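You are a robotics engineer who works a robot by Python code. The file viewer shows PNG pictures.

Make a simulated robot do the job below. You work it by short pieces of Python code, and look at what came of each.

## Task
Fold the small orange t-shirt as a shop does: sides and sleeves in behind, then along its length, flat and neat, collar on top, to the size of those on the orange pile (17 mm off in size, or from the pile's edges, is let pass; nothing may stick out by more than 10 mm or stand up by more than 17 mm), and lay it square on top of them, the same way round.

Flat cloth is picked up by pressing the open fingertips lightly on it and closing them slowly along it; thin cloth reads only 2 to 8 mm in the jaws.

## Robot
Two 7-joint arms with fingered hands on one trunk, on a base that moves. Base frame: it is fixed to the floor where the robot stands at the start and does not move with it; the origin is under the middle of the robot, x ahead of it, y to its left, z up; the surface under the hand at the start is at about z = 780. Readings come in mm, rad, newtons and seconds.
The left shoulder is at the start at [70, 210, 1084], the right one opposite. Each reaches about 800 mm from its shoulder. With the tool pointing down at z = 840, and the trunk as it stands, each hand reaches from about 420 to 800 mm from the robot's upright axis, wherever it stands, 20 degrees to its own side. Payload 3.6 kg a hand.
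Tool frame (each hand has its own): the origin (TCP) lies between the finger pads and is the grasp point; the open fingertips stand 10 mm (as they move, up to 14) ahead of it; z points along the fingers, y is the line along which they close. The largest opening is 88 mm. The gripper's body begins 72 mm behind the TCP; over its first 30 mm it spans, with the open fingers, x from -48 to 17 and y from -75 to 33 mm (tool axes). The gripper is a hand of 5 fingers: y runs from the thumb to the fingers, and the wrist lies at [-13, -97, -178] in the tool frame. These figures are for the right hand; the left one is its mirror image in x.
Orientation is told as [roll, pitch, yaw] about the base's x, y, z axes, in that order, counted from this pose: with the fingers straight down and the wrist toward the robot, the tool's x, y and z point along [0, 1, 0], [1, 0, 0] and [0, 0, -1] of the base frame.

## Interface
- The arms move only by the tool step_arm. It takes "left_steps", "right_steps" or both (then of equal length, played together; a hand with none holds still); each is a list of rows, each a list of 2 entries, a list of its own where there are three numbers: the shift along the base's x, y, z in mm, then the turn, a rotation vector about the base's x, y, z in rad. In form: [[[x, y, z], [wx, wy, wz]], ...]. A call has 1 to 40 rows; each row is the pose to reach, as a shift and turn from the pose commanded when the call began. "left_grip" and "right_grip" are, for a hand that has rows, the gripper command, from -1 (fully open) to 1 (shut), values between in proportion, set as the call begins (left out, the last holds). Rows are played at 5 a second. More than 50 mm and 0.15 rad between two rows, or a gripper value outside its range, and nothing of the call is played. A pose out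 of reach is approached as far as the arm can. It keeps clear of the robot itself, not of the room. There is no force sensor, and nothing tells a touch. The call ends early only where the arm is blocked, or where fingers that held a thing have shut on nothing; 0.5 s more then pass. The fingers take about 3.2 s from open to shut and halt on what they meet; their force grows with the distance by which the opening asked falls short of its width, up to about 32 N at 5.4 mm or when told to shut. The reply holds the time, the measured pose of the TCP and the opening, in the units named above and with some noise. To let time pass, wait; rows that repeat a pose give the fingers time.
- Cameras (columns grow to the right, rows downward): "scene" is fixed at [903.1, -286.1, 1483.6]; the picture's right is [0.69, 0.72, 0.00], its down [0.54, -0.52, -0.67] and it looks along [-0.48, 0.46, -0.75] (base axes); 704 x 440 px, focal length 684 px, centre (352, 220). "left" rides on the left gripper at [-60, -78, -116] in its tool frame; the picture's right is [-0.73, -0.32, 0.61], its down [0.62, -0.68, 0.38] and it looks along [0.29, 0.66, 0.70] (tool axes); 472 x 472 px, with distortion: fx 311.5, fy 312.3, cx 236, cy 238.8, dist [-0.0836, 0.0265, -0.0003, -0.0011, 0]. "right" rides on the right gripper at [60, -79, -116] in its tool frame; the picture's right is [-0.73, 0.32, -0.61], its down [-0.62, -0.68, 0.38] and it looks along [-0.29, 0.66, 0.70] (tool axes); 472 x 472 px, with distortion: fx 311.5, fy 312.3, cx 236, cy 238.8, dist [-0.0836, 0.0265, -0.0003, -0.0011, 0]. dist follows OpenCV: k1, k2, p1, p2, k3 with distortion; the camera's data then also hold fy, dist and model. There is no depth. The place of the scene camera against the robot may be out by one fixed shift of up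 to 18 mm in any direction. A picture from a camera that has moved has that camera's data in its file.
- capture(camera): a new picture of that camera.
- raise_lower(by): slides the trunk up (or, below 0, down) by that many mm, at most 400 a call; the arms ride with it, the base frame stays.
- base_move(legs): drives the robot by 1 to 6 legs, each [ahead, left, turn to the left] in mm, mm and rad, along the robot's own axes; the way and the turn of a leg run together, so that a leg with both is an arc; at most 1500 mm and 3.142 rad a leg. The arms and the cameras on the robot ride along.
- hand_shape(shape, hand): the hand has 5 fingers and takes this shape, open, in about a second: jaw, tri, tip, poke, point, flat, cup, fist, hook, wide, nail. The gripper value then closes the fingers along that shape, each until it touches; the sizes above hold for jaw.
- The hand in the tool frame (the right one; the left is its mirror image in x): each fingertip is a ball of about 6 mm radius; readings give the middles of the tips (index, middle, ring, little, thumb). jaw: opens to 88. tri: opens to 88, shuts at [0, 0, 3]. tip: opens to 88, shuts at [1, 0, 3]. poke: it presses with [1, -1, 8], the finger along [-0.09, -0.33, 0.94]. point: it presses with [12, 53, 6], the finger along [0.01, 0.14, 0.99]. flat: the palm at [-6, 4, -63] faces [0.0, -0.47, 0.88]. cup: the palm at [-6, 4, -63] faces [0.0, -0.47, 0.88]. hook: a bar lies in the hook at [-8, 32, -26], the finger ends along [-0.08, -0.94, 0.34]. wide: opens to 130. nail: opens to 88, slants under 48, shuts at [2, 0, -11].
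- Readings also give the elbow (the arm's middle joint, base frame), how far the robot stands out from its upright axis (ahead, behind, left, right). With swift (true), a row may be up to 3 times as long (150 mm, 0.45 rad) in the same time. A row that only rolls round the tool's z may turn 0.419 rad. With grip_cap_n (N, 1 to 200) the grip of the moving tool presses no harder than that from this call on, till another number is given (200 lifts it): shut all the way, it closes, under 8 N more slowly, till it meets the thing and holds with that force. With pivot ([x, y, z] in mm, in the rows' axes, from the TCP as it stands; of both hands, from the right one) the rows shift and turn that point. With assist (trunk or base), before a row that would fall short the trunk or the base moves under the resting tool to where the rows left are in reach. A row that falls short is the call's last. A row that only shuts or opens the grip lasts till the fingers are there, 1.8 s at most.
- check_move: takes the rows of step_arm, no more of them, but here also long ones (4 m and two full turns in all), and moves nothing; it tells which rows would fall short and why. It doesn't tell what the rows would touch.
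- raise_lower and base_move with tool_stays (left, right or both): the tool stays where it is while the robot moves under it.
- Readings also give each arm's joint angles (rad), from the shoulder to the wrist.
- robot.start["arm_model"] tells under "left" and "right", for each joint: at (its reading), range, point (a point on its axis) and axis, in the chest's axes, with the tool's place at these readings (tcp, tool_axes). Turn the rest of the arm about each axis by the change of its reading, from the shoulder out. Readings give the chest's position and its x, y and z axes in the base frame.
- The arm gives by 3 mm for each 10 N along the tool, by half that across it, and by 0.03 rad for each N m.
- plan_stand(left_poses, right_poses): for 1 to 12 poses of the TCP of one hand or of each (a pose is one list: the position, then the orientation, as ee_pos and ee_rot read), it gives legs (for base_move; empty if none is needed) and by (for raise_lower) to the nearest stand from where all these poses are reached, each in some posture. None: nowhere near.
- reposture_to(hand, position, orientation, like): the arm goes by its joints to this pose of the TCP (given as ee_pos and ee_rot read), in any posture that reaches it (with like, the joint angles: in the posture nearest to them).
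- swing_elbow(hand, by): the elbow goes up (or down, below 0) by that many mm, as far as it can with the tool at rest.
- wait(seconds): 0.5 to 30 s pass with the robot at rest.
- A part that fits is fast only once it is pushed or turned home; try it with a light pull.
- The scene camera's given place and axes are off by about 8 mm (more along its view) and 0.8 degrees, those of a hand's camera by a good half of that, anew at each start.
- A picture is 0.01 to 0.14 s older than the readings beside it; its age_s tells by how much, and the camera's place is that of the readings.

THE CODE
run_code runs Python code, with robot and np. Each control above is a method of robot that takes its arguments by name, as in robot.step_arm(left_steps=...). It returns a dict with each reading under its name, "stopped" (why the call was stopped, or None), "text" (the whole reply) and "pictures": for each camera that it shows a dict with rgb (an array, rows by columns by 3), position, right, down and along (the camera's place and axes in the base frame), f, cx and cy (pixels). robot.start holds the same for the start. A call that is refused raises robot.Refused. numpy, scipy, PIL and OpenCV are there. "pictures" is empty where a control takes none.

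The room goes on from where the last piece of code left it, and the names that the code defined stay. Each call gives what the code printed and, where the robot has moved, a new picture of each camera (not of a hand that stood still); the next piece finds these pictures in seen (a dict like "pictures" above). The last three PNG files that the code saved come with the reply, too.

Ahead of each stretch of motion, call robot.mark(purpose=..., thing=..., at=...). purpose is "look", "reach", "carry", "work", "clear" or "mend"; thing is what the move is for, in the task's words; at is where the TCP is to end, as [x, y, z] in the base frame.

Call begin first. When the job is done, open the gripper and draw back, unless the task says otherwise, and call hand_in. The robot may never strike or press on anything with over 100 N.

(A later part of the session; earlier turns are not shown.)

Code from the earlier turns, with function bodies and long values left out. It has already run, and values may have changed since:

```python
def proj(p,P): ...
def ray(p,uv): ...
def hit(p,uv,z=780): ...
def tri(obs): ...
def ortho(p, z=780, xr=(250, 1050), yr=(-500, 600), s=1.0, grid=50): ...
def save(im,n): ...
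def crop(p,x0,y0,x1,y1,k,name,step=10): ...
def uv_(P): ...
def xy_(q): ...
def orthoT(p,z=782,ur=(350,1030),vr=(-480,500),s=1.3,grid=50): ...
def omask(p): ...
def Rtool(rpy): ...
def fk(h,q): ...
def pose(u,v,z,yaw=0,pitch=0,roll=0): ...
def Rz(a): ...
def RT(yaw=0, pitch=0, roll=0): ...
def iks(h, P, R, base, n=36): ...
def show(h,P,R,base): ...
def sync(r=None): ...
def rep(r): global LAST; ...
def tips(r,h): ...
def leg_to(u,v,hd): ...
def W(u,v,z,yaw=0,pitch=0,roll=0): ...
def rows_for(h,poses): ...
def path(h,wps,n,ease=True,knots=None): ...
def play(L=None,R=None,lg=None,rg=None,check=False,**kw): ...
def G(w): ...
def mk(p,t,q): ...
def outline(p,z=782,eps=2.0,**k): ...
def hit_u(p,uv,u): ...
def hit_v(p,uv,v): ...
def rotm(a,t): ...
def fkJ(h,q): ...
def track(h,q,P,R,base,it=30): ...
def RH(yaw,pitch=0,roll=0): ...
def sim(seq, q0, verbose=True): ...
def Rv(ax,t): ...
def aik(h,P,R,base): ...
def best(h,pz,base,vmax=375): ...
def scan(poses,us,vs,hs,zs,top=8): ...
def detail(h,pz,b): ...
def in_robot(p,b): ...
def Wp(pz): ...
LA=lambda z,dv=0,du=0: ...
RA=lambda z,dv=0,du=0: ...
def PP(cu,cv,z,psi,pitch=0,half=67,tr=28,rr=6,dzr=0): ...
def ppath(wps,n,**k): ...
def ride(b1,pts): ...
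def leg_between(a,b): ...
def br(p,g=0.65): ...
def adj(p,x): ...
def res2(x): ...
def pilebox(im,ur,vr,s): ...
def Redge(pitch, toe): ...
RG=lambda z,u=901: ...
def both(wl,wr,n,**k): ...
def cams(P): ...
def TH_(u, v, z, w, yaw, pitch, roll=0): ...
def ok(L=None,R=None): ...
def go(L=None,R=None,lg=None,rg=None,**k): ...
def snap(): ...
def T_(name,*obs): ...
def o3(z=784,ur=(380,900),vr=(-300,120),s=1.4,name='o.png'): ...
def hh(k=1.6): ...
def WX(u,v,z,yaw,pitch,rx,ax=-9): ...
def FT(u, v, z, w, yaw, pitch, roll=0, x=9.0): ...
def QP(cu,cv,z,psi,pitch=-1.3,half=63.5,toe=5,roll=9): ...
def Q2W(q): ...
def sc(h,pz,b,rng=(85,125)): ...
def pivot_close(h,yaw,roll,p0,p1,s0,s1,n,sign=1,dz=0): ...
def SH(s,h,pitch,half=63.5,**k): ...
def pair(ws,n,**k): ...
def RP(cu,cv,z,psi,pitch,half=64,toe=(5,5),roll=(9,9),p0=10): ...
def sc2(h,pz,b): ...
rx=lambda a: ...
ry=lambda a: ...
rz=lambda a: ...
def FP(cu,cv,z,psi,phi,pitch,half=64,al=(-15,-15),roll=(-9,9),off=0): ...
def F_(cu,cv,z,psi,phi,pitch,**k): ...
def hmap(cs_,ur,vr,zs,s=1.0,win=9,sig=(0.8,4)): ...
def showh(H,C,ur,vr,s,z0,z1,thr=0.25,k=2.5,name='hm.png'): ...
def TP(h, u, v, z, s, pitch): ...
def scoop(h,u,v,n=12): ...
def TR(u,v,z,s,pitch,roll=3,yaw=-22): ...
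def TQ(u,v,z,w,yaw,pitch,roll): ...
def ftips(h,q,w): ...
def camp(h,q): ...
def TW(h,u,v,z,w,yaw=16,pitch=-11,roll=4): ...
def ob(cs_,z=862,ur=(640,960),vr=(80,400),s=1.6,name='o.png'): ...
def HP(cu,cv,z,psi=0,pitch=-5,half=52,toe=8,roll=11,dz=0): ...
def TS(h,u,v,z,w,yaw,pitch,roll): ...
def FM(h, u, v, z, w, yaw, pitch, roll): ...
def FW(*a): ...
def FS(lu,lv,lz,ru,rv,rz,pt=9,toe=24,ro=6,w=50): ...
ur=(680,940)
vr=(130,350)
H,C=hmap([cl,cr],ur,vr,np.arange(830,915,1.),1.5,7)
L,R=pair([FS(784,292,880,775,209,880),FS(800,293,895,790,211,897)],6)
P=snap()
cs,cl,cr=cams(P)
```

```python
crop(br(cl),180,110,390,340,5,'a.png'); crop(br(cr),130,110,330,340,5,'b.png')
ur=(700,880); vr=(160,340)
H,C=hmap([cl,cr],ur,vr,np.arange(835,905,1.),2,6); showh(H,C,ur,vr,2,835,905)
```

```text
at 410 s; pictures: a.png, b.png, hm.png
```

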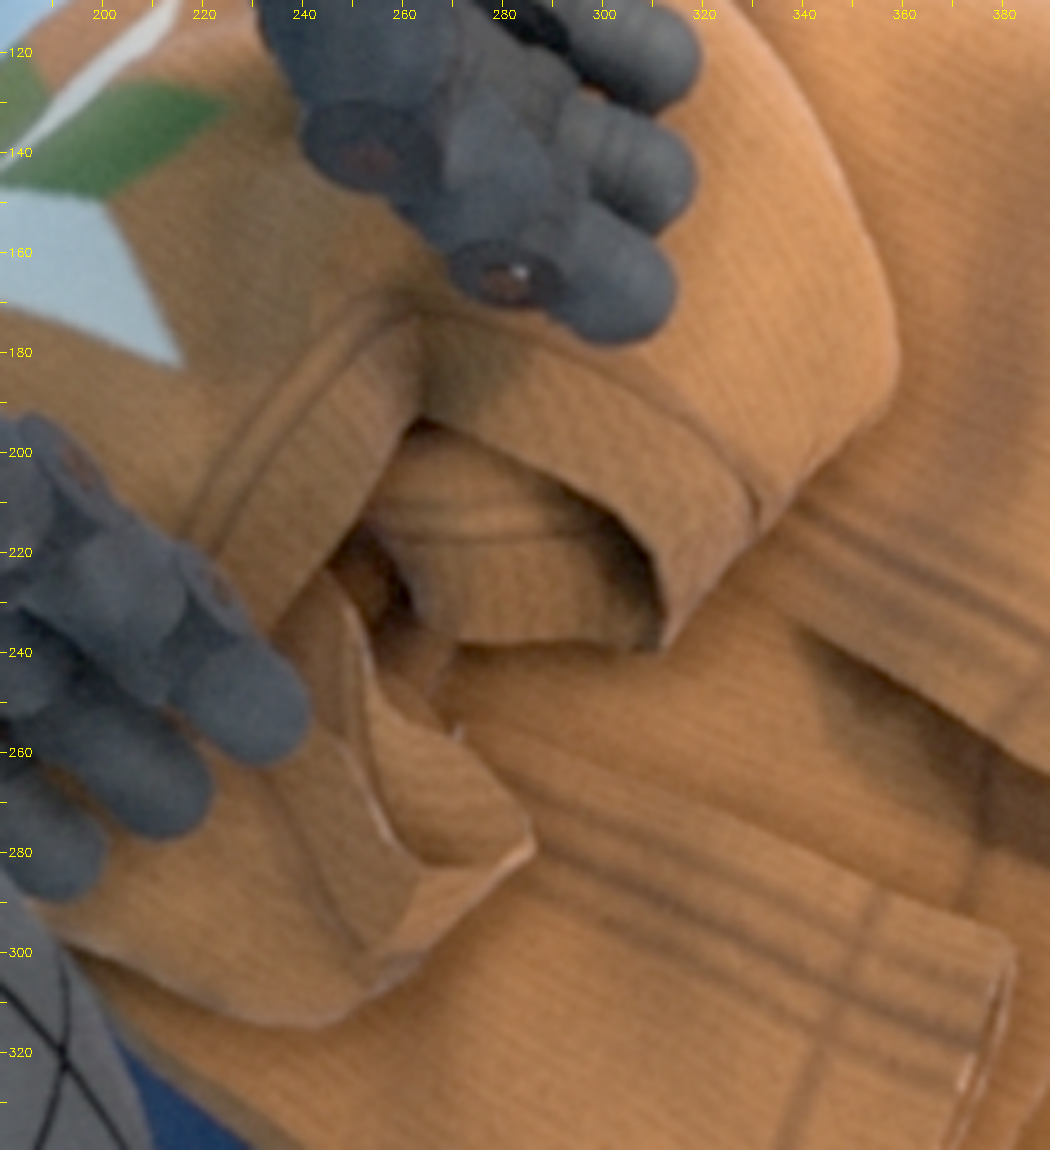

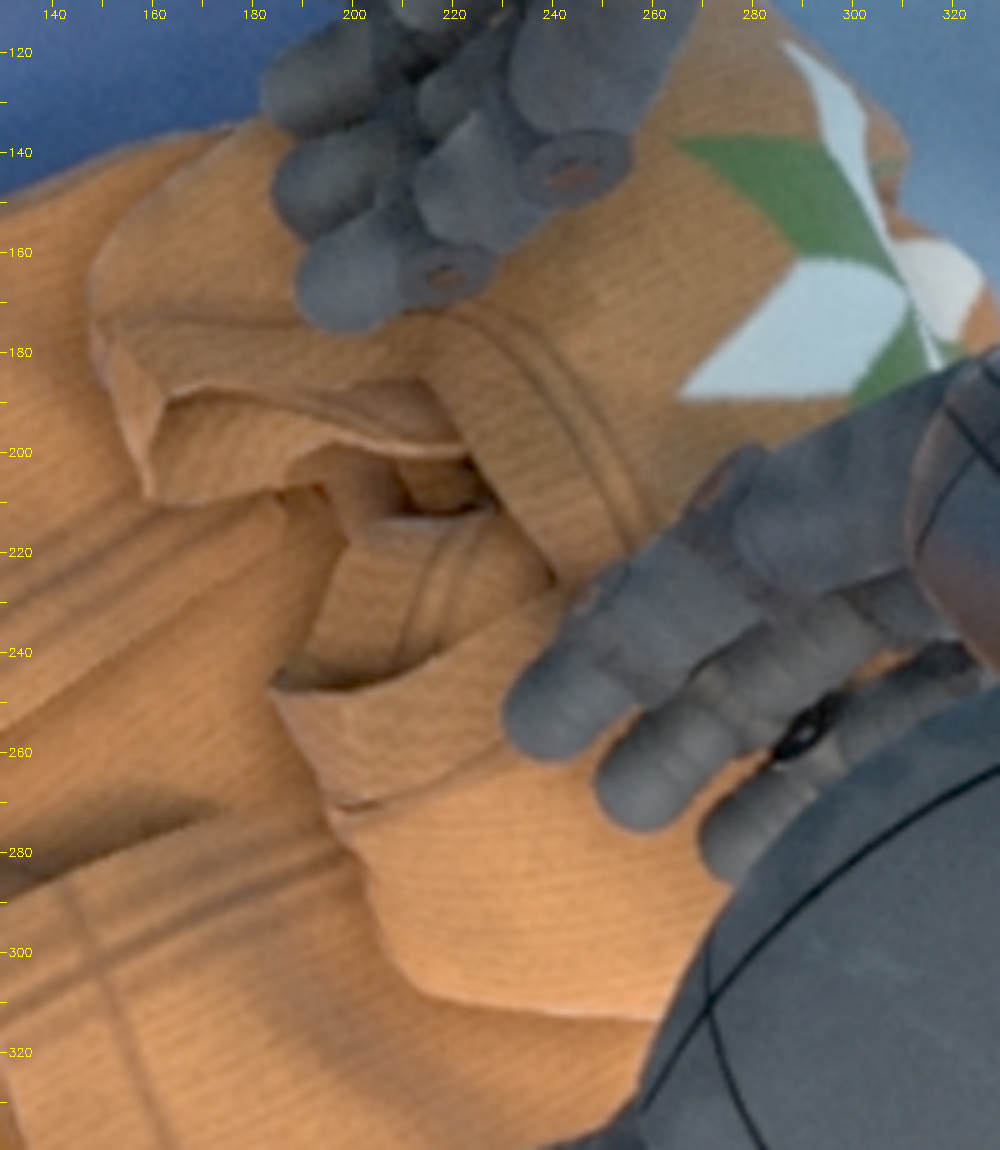

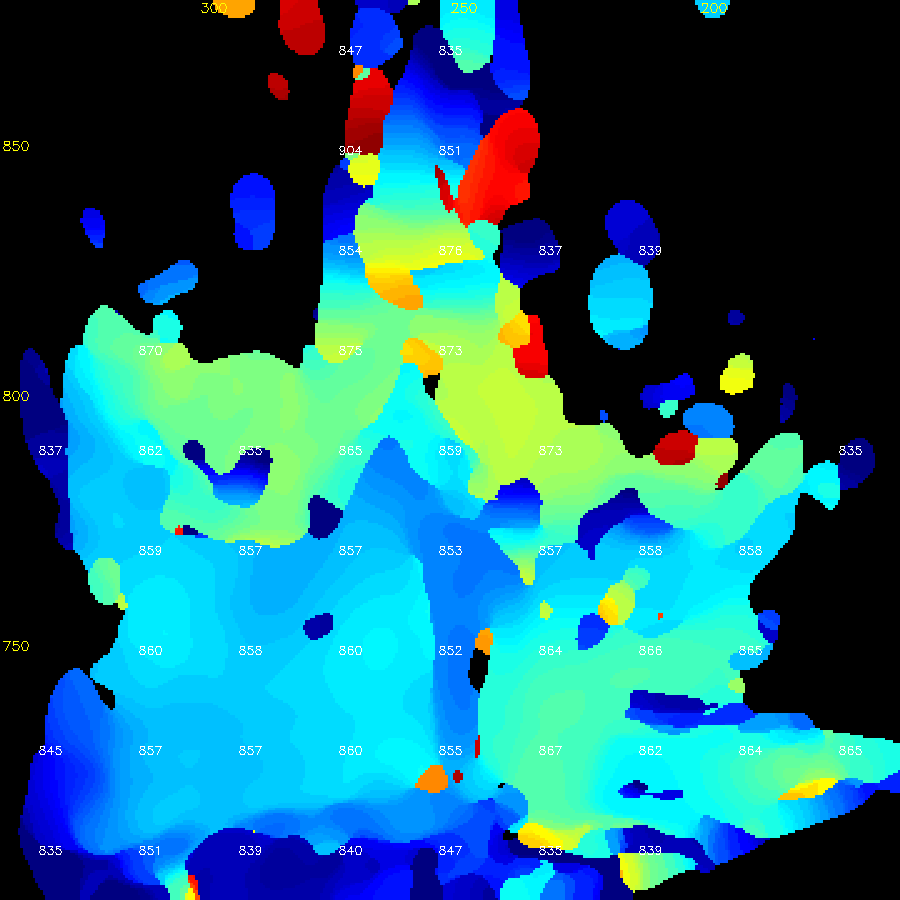

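```python
T_('Ltip',(cl,(286,279)),(cr,(159,209)))
T_('Lseam',(cl,(255,305)),(cr,(150,177)))
T_('Lcorner',(cl,(243,314)),(cr,(148,165)))
T_('Rtip',(cl,(312,239)),(cr,(184,247)))
T_('Rseam',(cl,(331,215)),(cr,(196,272)))
T_('Rcorner',(cl,(358,186)),(cr,(214,307)))
T_('petal',(cl,(215,182)),(cr,(265,189)))
T_('hem Lflap',(cl,(381,298)),(cr,(104,270)))
for p in ((200,301),(220,311)): print('Lside',uv_(hit(cl,p,868)).round(0))
for p in ((175,136),(158,150)): print('Lside r',uv_(hit(cr,p,868)).round(0))
for p in ((348,145),(336,122),(322,105)): print('Rside',uv_(hit(cl,p,868)).round(0))
for p in ((235,312),(260,314)): print('Rside r',uv_(hit(cr,p,868)).round(0))
ob([cl,cr,cs],866,(680,940),(120,360),2.0)
```

```text
Ltip [773.5 275.5 864.3] [[0.3, 0.3], [0.4, -0.1]]
Lseam [782.4 298.6 861.2] [[0.2, 0.3], [0.3, -0.1]]
Lcorner [786.7 307.6 859.9] [[0.0, 0.0], [-0.0, -0.0]]
Rtip [776.2 247.1 858.7] [[0.1, 0.1], [0.1, -0.0]]
Rseam [773.8 229.1 858.7] [[0.5, 0.5], [0.6, -0.3]]
Rcorner [772.6 203.5 852.6] [[-0.6, -0.5], [-0.7, 0.3]]
petal [834.8 249.7 891.9] [[1.2, 0.9], [1.1, -0.7]]
hem Lflap [725.  257.7 865.3] [[0.8, 0.9], [1.0, -0.3]]
Lside [[813. 317. 868.]]
Lside [[797. 314. 868.]]
Lside r [[813. 317. 868.]]
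Lside r [[795. 312. 868.]]
Rside [[785. 188. 868.]]
Rside [[801. 176. 868.]]
Rside [[817. 166. 868.]]
Rside r [[776. 195. 868.]]
Rside r [[790. 183. 868.]]
at 410 s; pictures: o.png
```

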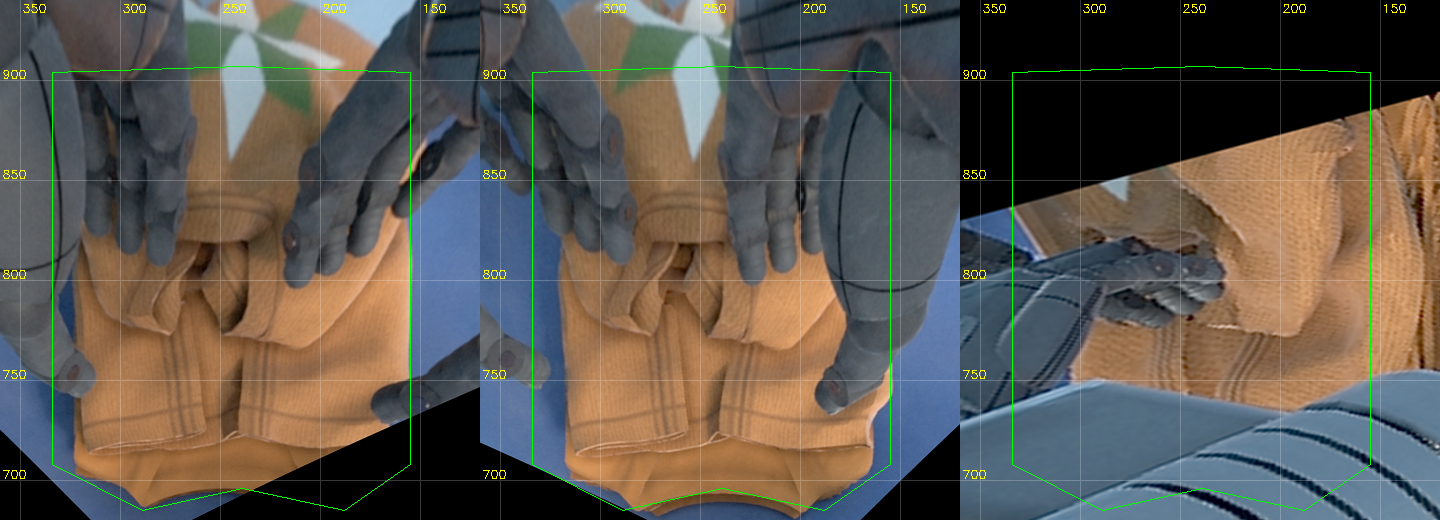

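```python
mk('mend','small orange t-shirt',(750,245,866))
L,R=pair([FS(809,295,875,799,209,876),FS(809,295,858,799,209,858)],6)
r=go(L,R)
P0=snap(); c0=cams(P0)
L,R=pair([FS(795,297,857.5,786,203.5,857.5)],4)
r=go(L,R)
P=snap(); cs,cl,cr=cams(P); hh(); crop(br(cs),560,90,704,330,4,'s.png')
save(np.vstack([np.hstack([pilebox(orthoT(br(c),858,(680,900),(120,360),2),(680,900),(120,360),2) for c in cc[1:]]) for cc in (c0,(cs,cl,cr))]),'o.png')
for h in ('left','right'): print(tips(r,h).round(0))
```

```text
t 411.3 stopped None
left uvz [778.1 298.7 867.1] rpy [ -5.9   8.9 -24.1] open 49.0 elbow [ 436.  351. 1094.] q [1.627, 0.646, -1.763, 1.225, 1.937, -1.005, -0.377]
right uvz [768.4 204.6 867.8] rpy [ 5.8  8.7 23.9] open 50.8 elbow [ 729. -134. 1141.] q [1.791, 0.033, -1.962, 1.374, 1.356, -1.08, 1.552]
base [ 307.4 -133.4] 27.18 chest z 1084.4 out [680.0, 270.0, 440.0, 270.0]
  err left [ 0.2 -0.2  0.3] tips [[-5.3, 29.4, 2.3], [9.2, 30.3, 3.8], [23.0, 31.6, 1.7], [36.2, 33.2, -9.9], [0.6, -31.6, 1.7]]
  err right [ 0.5 -0.5  1. ] tips [[4.9, 31.4, 3.8], [-9.3, 31.9, 3.2], [-22.8, 30.9, -0.2], [-35.6, 33.4, -9.7], [0.9, -31.2, 3.2]]
t 412.7 stopped None
left uvz [765.2 300.7 867.2] rpy [ -5.8   8.8 -24. ] open 51.9 elbow [ 421.  360. 1095.] q [1.634, 0.698, -1.766, 1.3, 1.918, -0.995, -0.353]
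right uvz [755.3 199.1 866.5] rpy [ 5.9  8.8 24. ] open 50.3 elbow [ 730. -138. 1144.] q [1.801, 0.045, -1.96, 1.44, 1.337, -1.093, 1.607]
base [ 307.4 -133.4] 27.18 chest z 1084.3 out [670.0, 270.0, 460.0, 270.0]
  err left [ 1.3 -0.2  0.9] tips [[-6.3, 31.5, 3.8], [9.7, 32.4, 3.2], [23.6, 30.6, 0.6], [36.2, 33.2, -9.9], [0.6, -31.6, 1.7]]
  err right [ 0.5 -0.6  0.2] tips [[4.9, 31.4, 3.8], [-9.6, 29.8, 3.2], [-22.8, 30.9, -0.2], [-35.6, 33.4, -9.7], [0.9, -31.2, 3.2]]
[[791. 282. 859.]
 [798. 296. 858.]
 [802. 310. 860.]
 [811. 321. 868.]
 [737. 314. 870.]]
[[781. 216. 858.]
 [785. 202. 858.]
 [792. 191. 860.]
 [801. 180. 867.]
 [726. 187. 868.]]
at 413 s; pictures: scene, right, left, h.png, s.png, o.png
```

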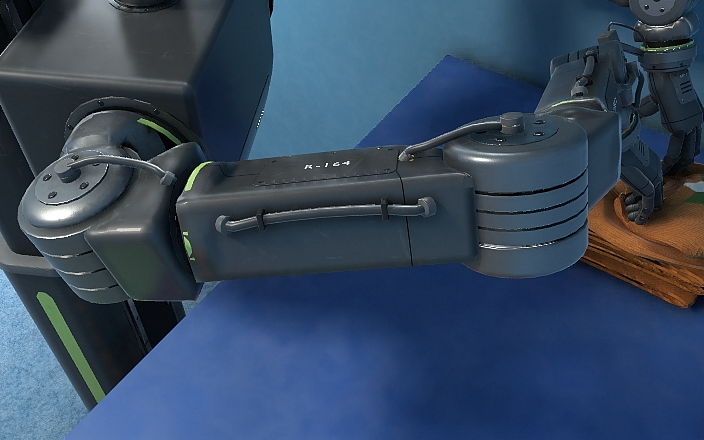

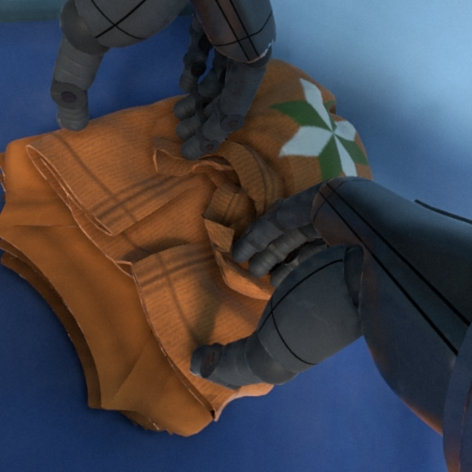

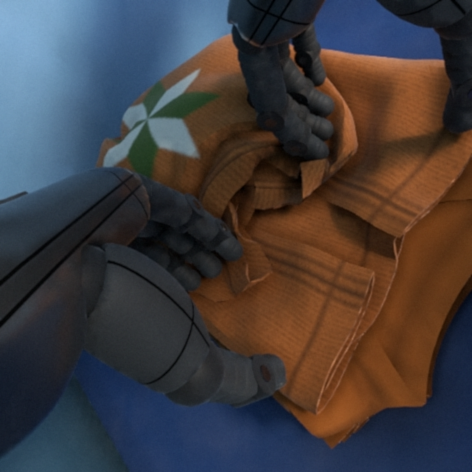

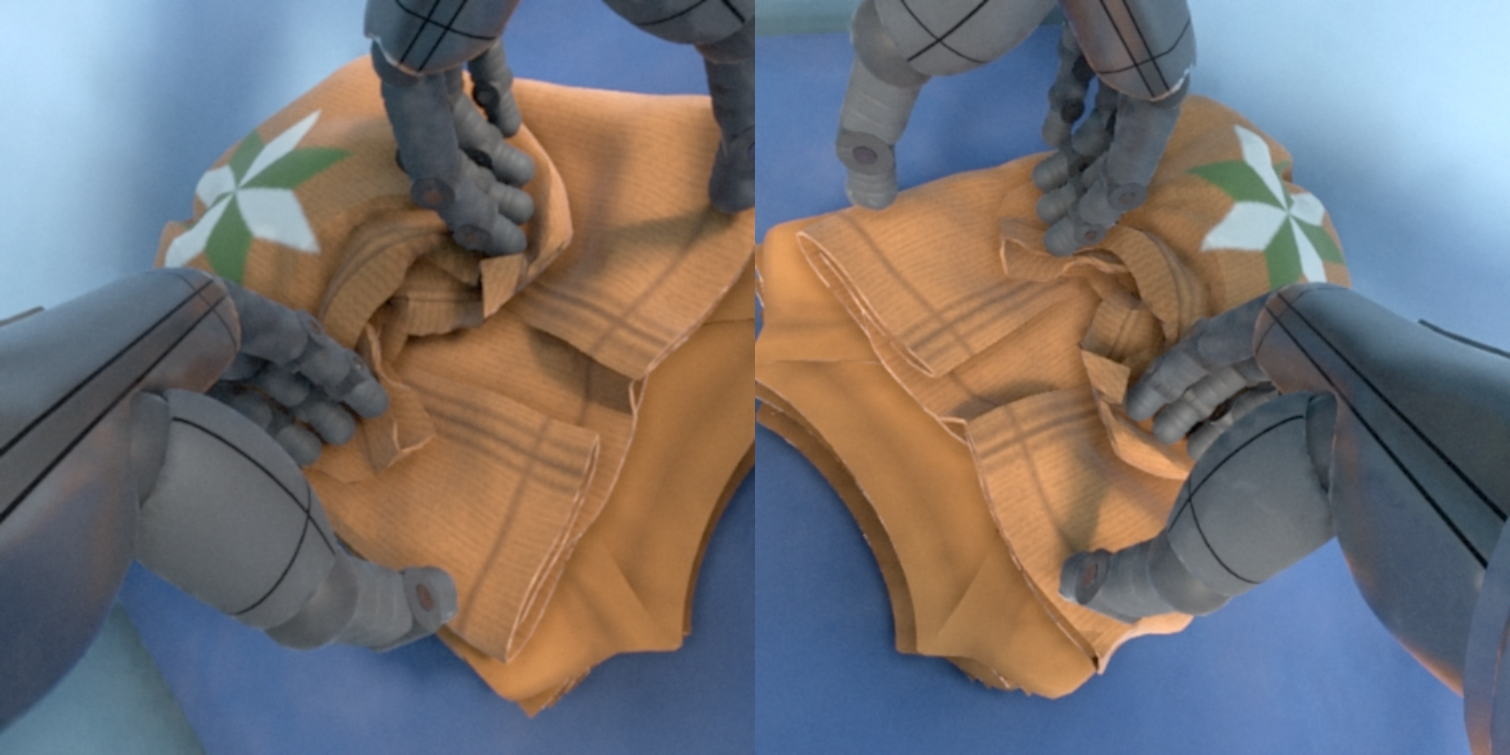

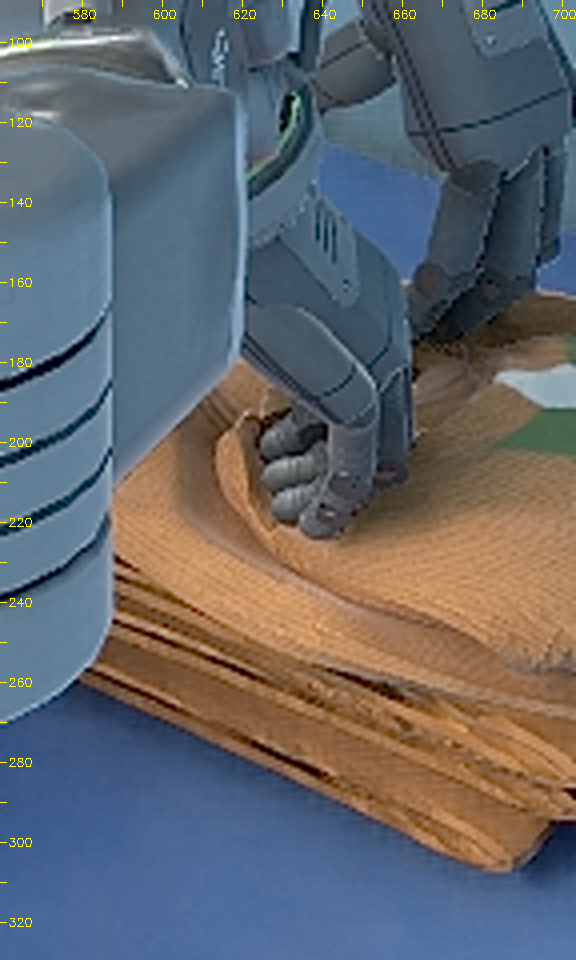

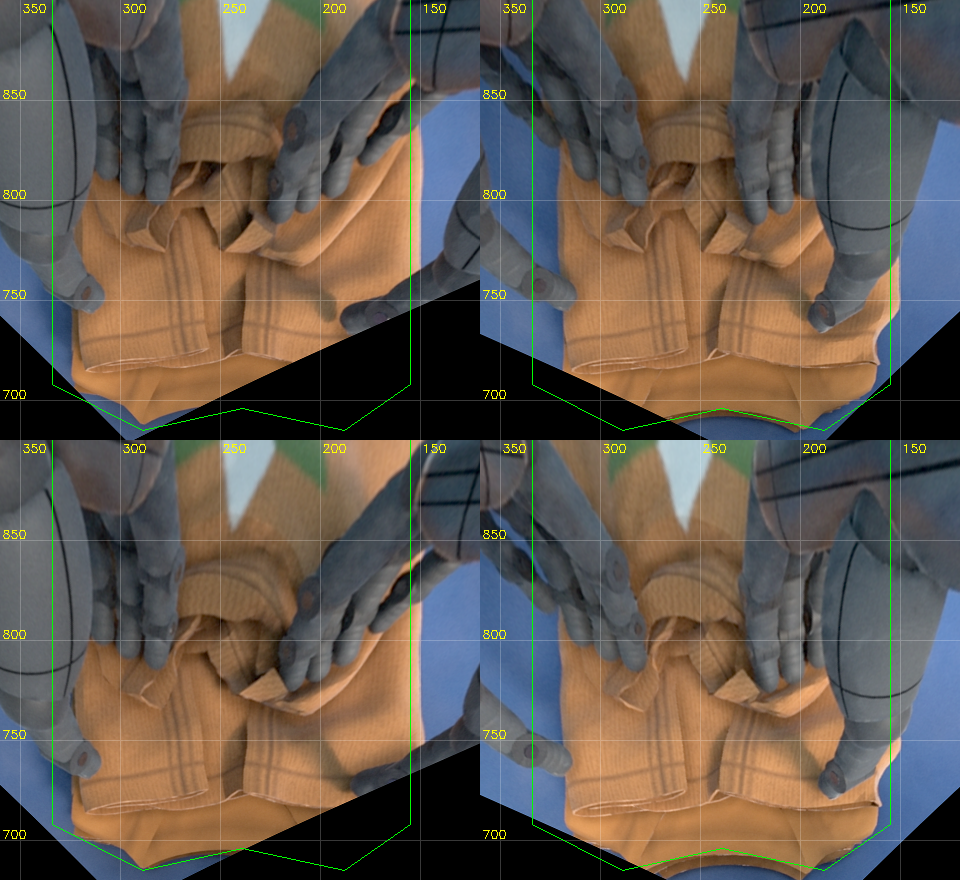

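```python
crop(br(cl),200,60,400,320,4,'a.png'); crop(br(cr),130,110,330,340,5,'b.png')
ur=(700,830); vr=(150,340)
H,C=hmap([cl,cr],ur,vr,np.arange(835,895,1.),2,5); showh(H,C,ur,vr,2,835,885)
print([ (j['range']) for j in robot.start['arm_model']['right']['joints']] if 'joints' in robot.start['arm_model']['right'] else robot.start['arm_model']['right'])
```

```text
{'at': [2.48465, 1.00304, -2.14152, 2.09928, 1.52123, -1.20375, 1.06622], 'range': [[-1.15192, 2.96706], [-0.40143, 2.56563], [-2.56563, 2.56563], [0.03491, 2.51327], [-2.86234, 2.86234], [-1.41372, 1.41372], [-3.00197, 3.00197]], 'point': [[67.6, -142.3, 0.3], [67.6, -210.3, 0.3], [97.7, -287.9, 39.6], [193.1, -455.7, 138.0], [267.8, -394.2, 150.9], [382.3, -232.7, 148.3], [415.5, -232.7, 104.5]], 'axis': [[0.0, -1.0, 0.0], [0.7932, 0.0, -0.6089], [0.3274, -0.8431, 0.4266], [-0.3902, 0.2905, 0.8737], [0.578, 0.8159, -0.0132], [0.6965, -0.4848, 0.529], [0.6044, -0.0011, -0.7967]], 'slides': [False, False, False, False, False, False, False], 'tcp': [479.8, -220.2, -29.2], 'tool_axes': [[0.0019, 1.0, 0.0], [1.0, -0.0019, 0.0032], [0.0032, 0.0, -1.0]]}
at 413 s; pictures: a.png, b.png, hm.png
```

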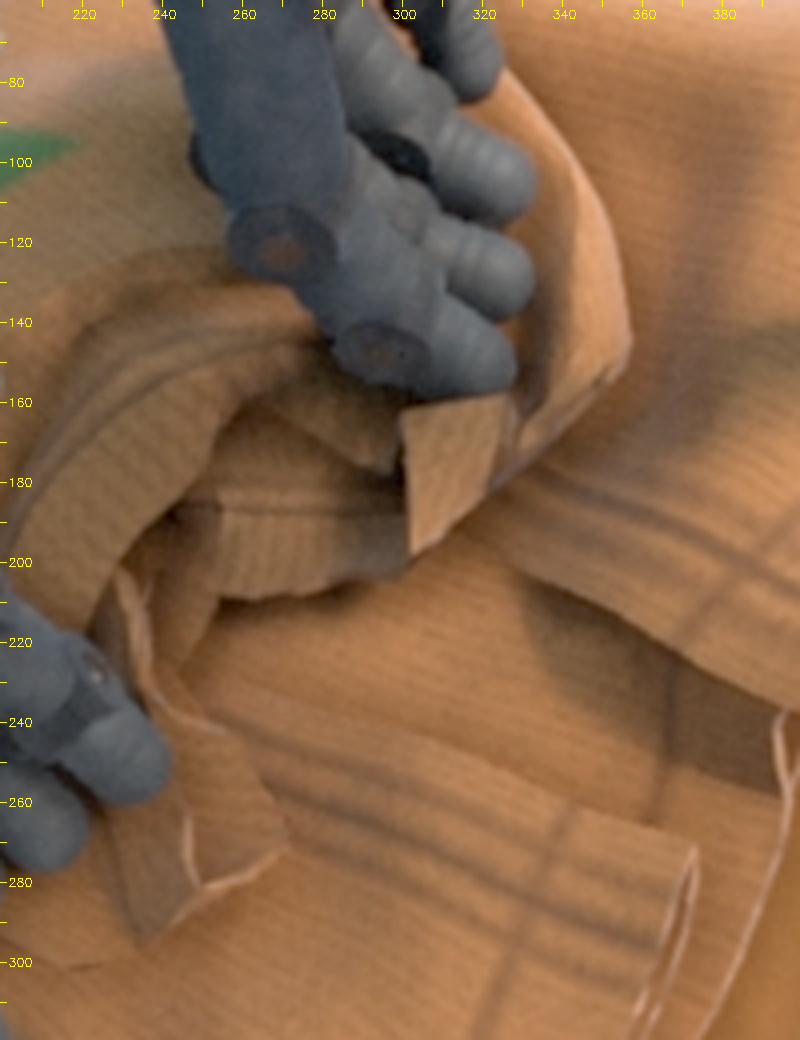

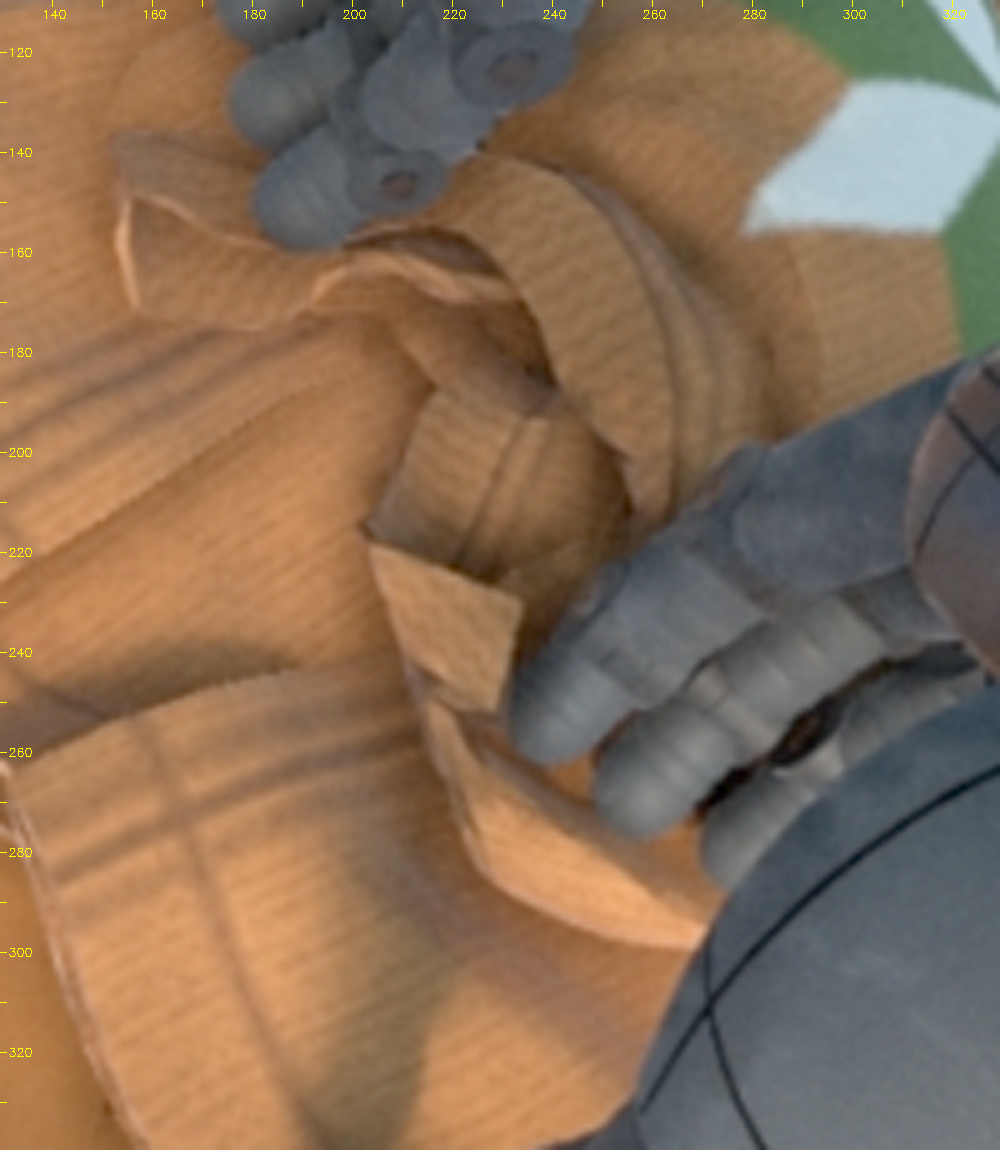

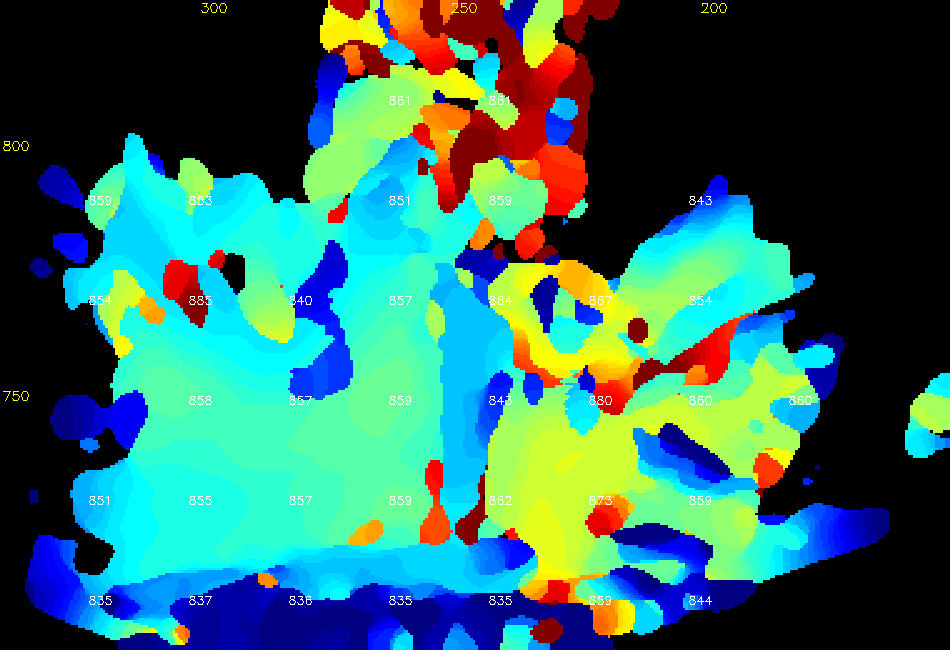

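```python
def PQ(h,u,v,z,w,toe,pitch,roll):   # pose by thumb ball
    s=1 if h=='right' else -1
    Rm=RT(s*toe,pitch,s*roll); return Q2W((np.array([u,v,z])-Rm@np.array([0,-(w/2+6),2.5]),Rm))
hov=[PQ('left',779,302,902,40,12,-1,11),PQ('right',771,204,902,40,12,-1,11)]
for h,p in zip(('left','right'),hov): print(h,uv_(p[0]).round(0), uv_(p[0]+p[1]@np.array([60*(1 if h=='right' else -1),-79,-116])).round(0))
L1,R1=pair([FS(796,297,884,787,203.5,884)],3)
print(ok(L1,R1))
L,R=pair([FS(796,297,884,787,203.5,884),hov],9); print(ok(L,R))
```

```text
left [804. 297. 905.] [ 717.  278. 1029.]
right [796. 209. 905.] [ 709.  228. 1029.]
True
True
at 413 s; pictures: scene
```

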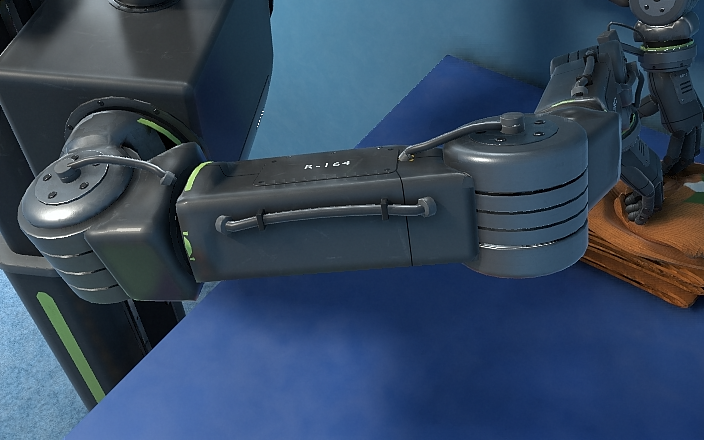

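```python
mk('mend','small orange t-shirt',(800,253,905))
L,R=pair([FS(797,297,890,788,203.5,890)],3,ease=False); go(L,R)
L,R=pair([hov],6); r=go(L,R,G(40),G(40))
P=snap(); cs,cl,cr=cams(P); hh(); crop(br(cs),560,90,704,330,4,'s.png')
ob([cl,cr],862,(680,900),(120,360),2.4)
for h in ('left','right'): print(tips(r,h).round(0))
```

```text
t 413.9 stopped None
left uvz [766.  300.9 898.2] rpy [ -5.9   9.1 -24. ] open 49.5 elbow [ 422.  358. 1111.] q [1.702, 0.693, -1.777, 1.295, 1.955, -1.047, -0.344]
right uvz [757.1 199.3 898.5] rpy [ 5.9  8.9 23.9] open 50.3 elbow [ 729. -143. 1158.] q [1.847, 0.061, -1.913, 1.438, 1.389, -1.14, 1.56]
base [ 307.4 -133.4] 27.18 chest z 1083.6 out [670.0, 270.0, 460.0, 270.0]
  err left [ 0.1  0.1 -0.6] tips [[-5.1, 30.9, 3.0], [9.3, 30.6, 2.6], [22.8, 31.5, 0.6], [36.2, 33.2, -9.9], [0.6, -31.6, 1.7]]
  err right [ 0.3 -0.4 -0.3] tips [[4.9, 31.4, 3.8], [-8.8, 30.1, 4.4], [-22.8, 31.2, 1.5], [-35.6, 33.4, -9.7], [0.9, -31.2, 3.2]]
t 415.6 stopped None
left uvz [804.5 296.9 904.2] rpy [-11.2  -1.1 -11.9] open 39.1 elbow [ 421.  360. 1099.] q [1.646, 0.698, -1.726, 1.272, 1.958, -0.852, -0.175]
right uvz [797.  208.6 904.3] rpy [11.1 -1.  11.9] open 39.6 elbow [ 726. -140. 1163.] q [1.866, 0.045, -1.983, 1.438, 1.196, -1.134, 1.887]
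base [ 307.4 -133.4] 27.18 chest z 1084.0 out [700.0, 270.0, 460.0, 270.0]
  err left [ 0.  -0.1 -0.7] tips [[-5.4, 25.9, 3.2], [8.9, 26.0, 3.2], [23.2, 26.0, 0.9], [36.4, 28.2, -11.0], [0.5, -26.9, 2.0]]
  err right [ 0.5 -0.3 -0.6] tips [[4.8, 26.3, 4.3], [-8.9, 25.5, 3.1], [-22.8, 26.9, 0.0], [-34.6, 28.2, -9.9], [-0.1, -27.6, 2.6]]
[[829. 286. 903.]
 [832. 299. 900.]
 [835. 314. 899.]
 [840. 328. 908.]
 [778. 303. 902.]]
[[822. 219. 901.]
 [824. 206. 900.]
 [828. 192. 900.]
 [832. 179. 908.]
 [770. 203. 901.]]
at 416 s; pictures: scene, right, left, h.png, s.png, o.png
```

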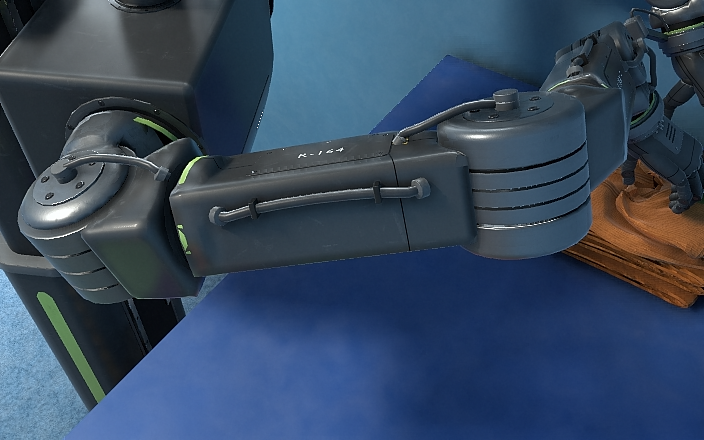

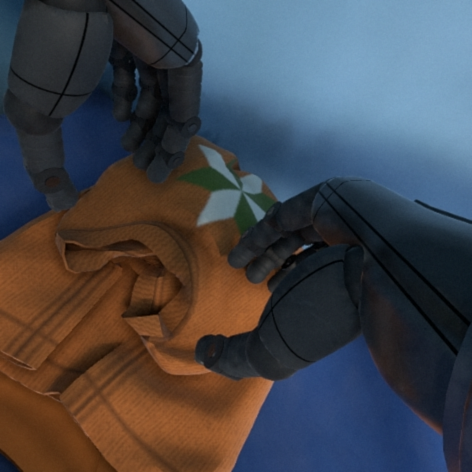

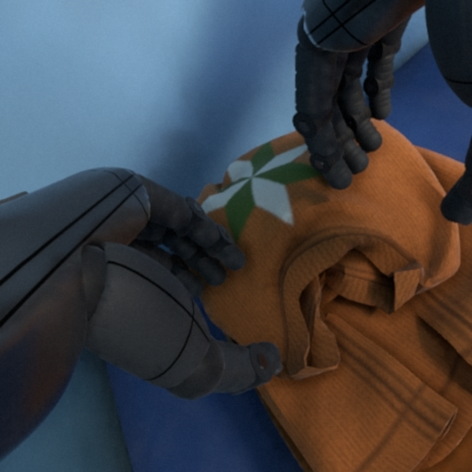

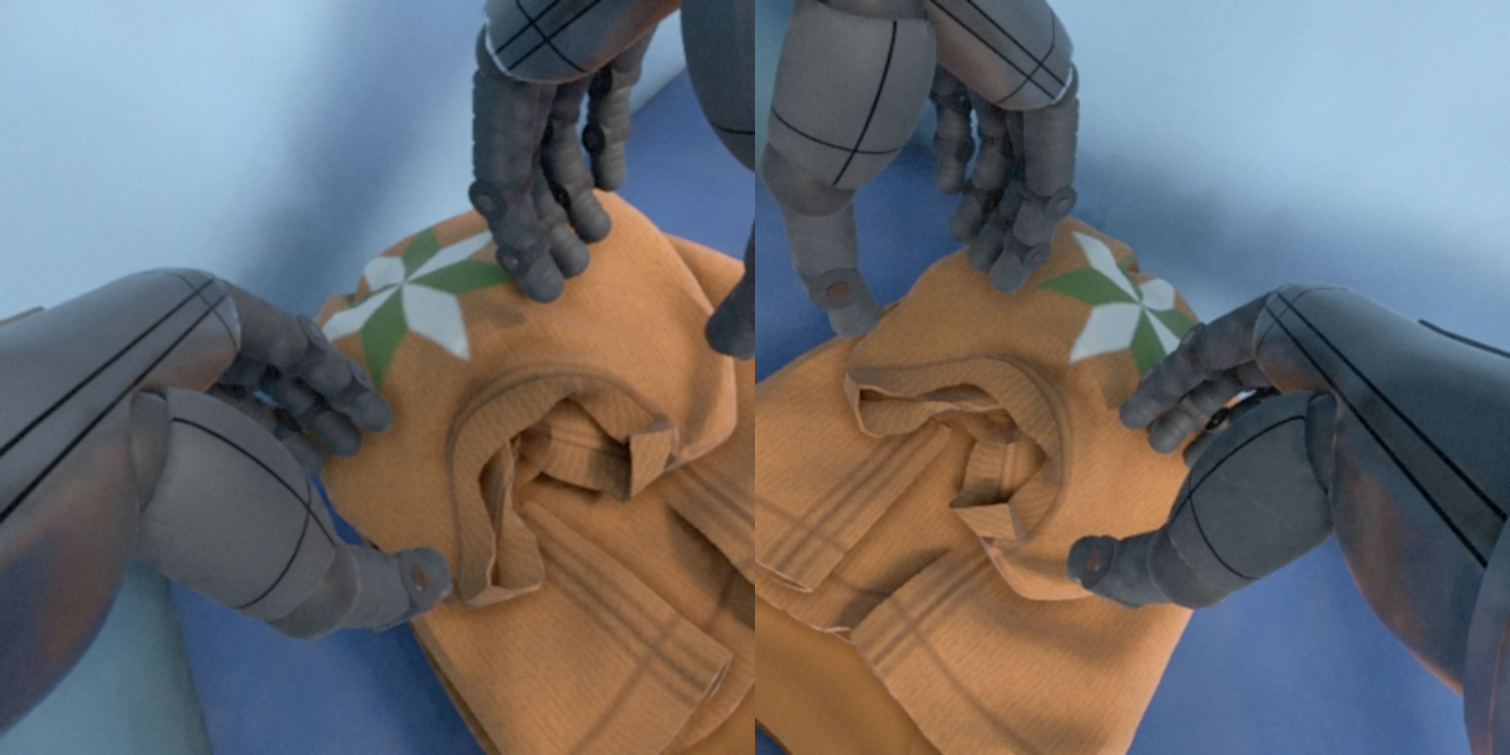

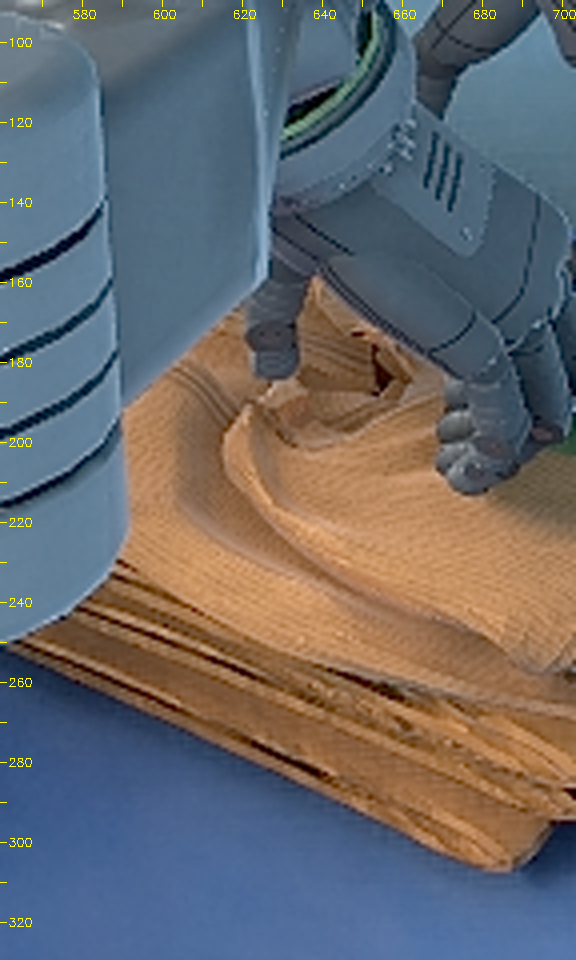

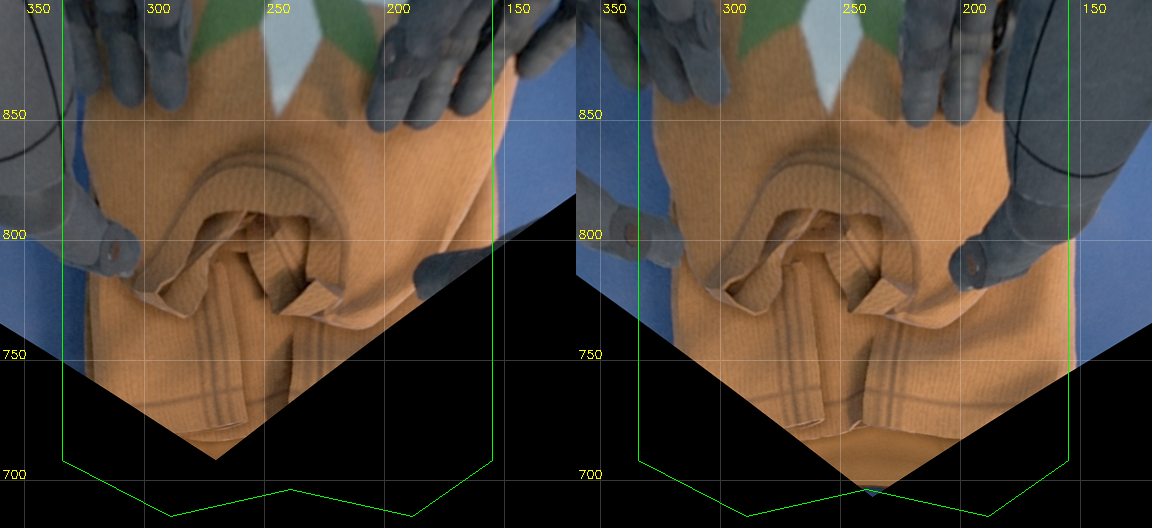

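```python
ur=(720,900); vr=(140,345)
H,C=hmap([cl,cr],ur,vr,np.arange(835,905,1.),2,6); showh(H,C,ur,vr,2,835,900)
crop(br(cl),240,200,472,420,4,'a.png'); crop(br(cr),30,180,260,400,4,'b.png')
```

```text
at 416 s; pictures: hm.png, a.png, b.png
```

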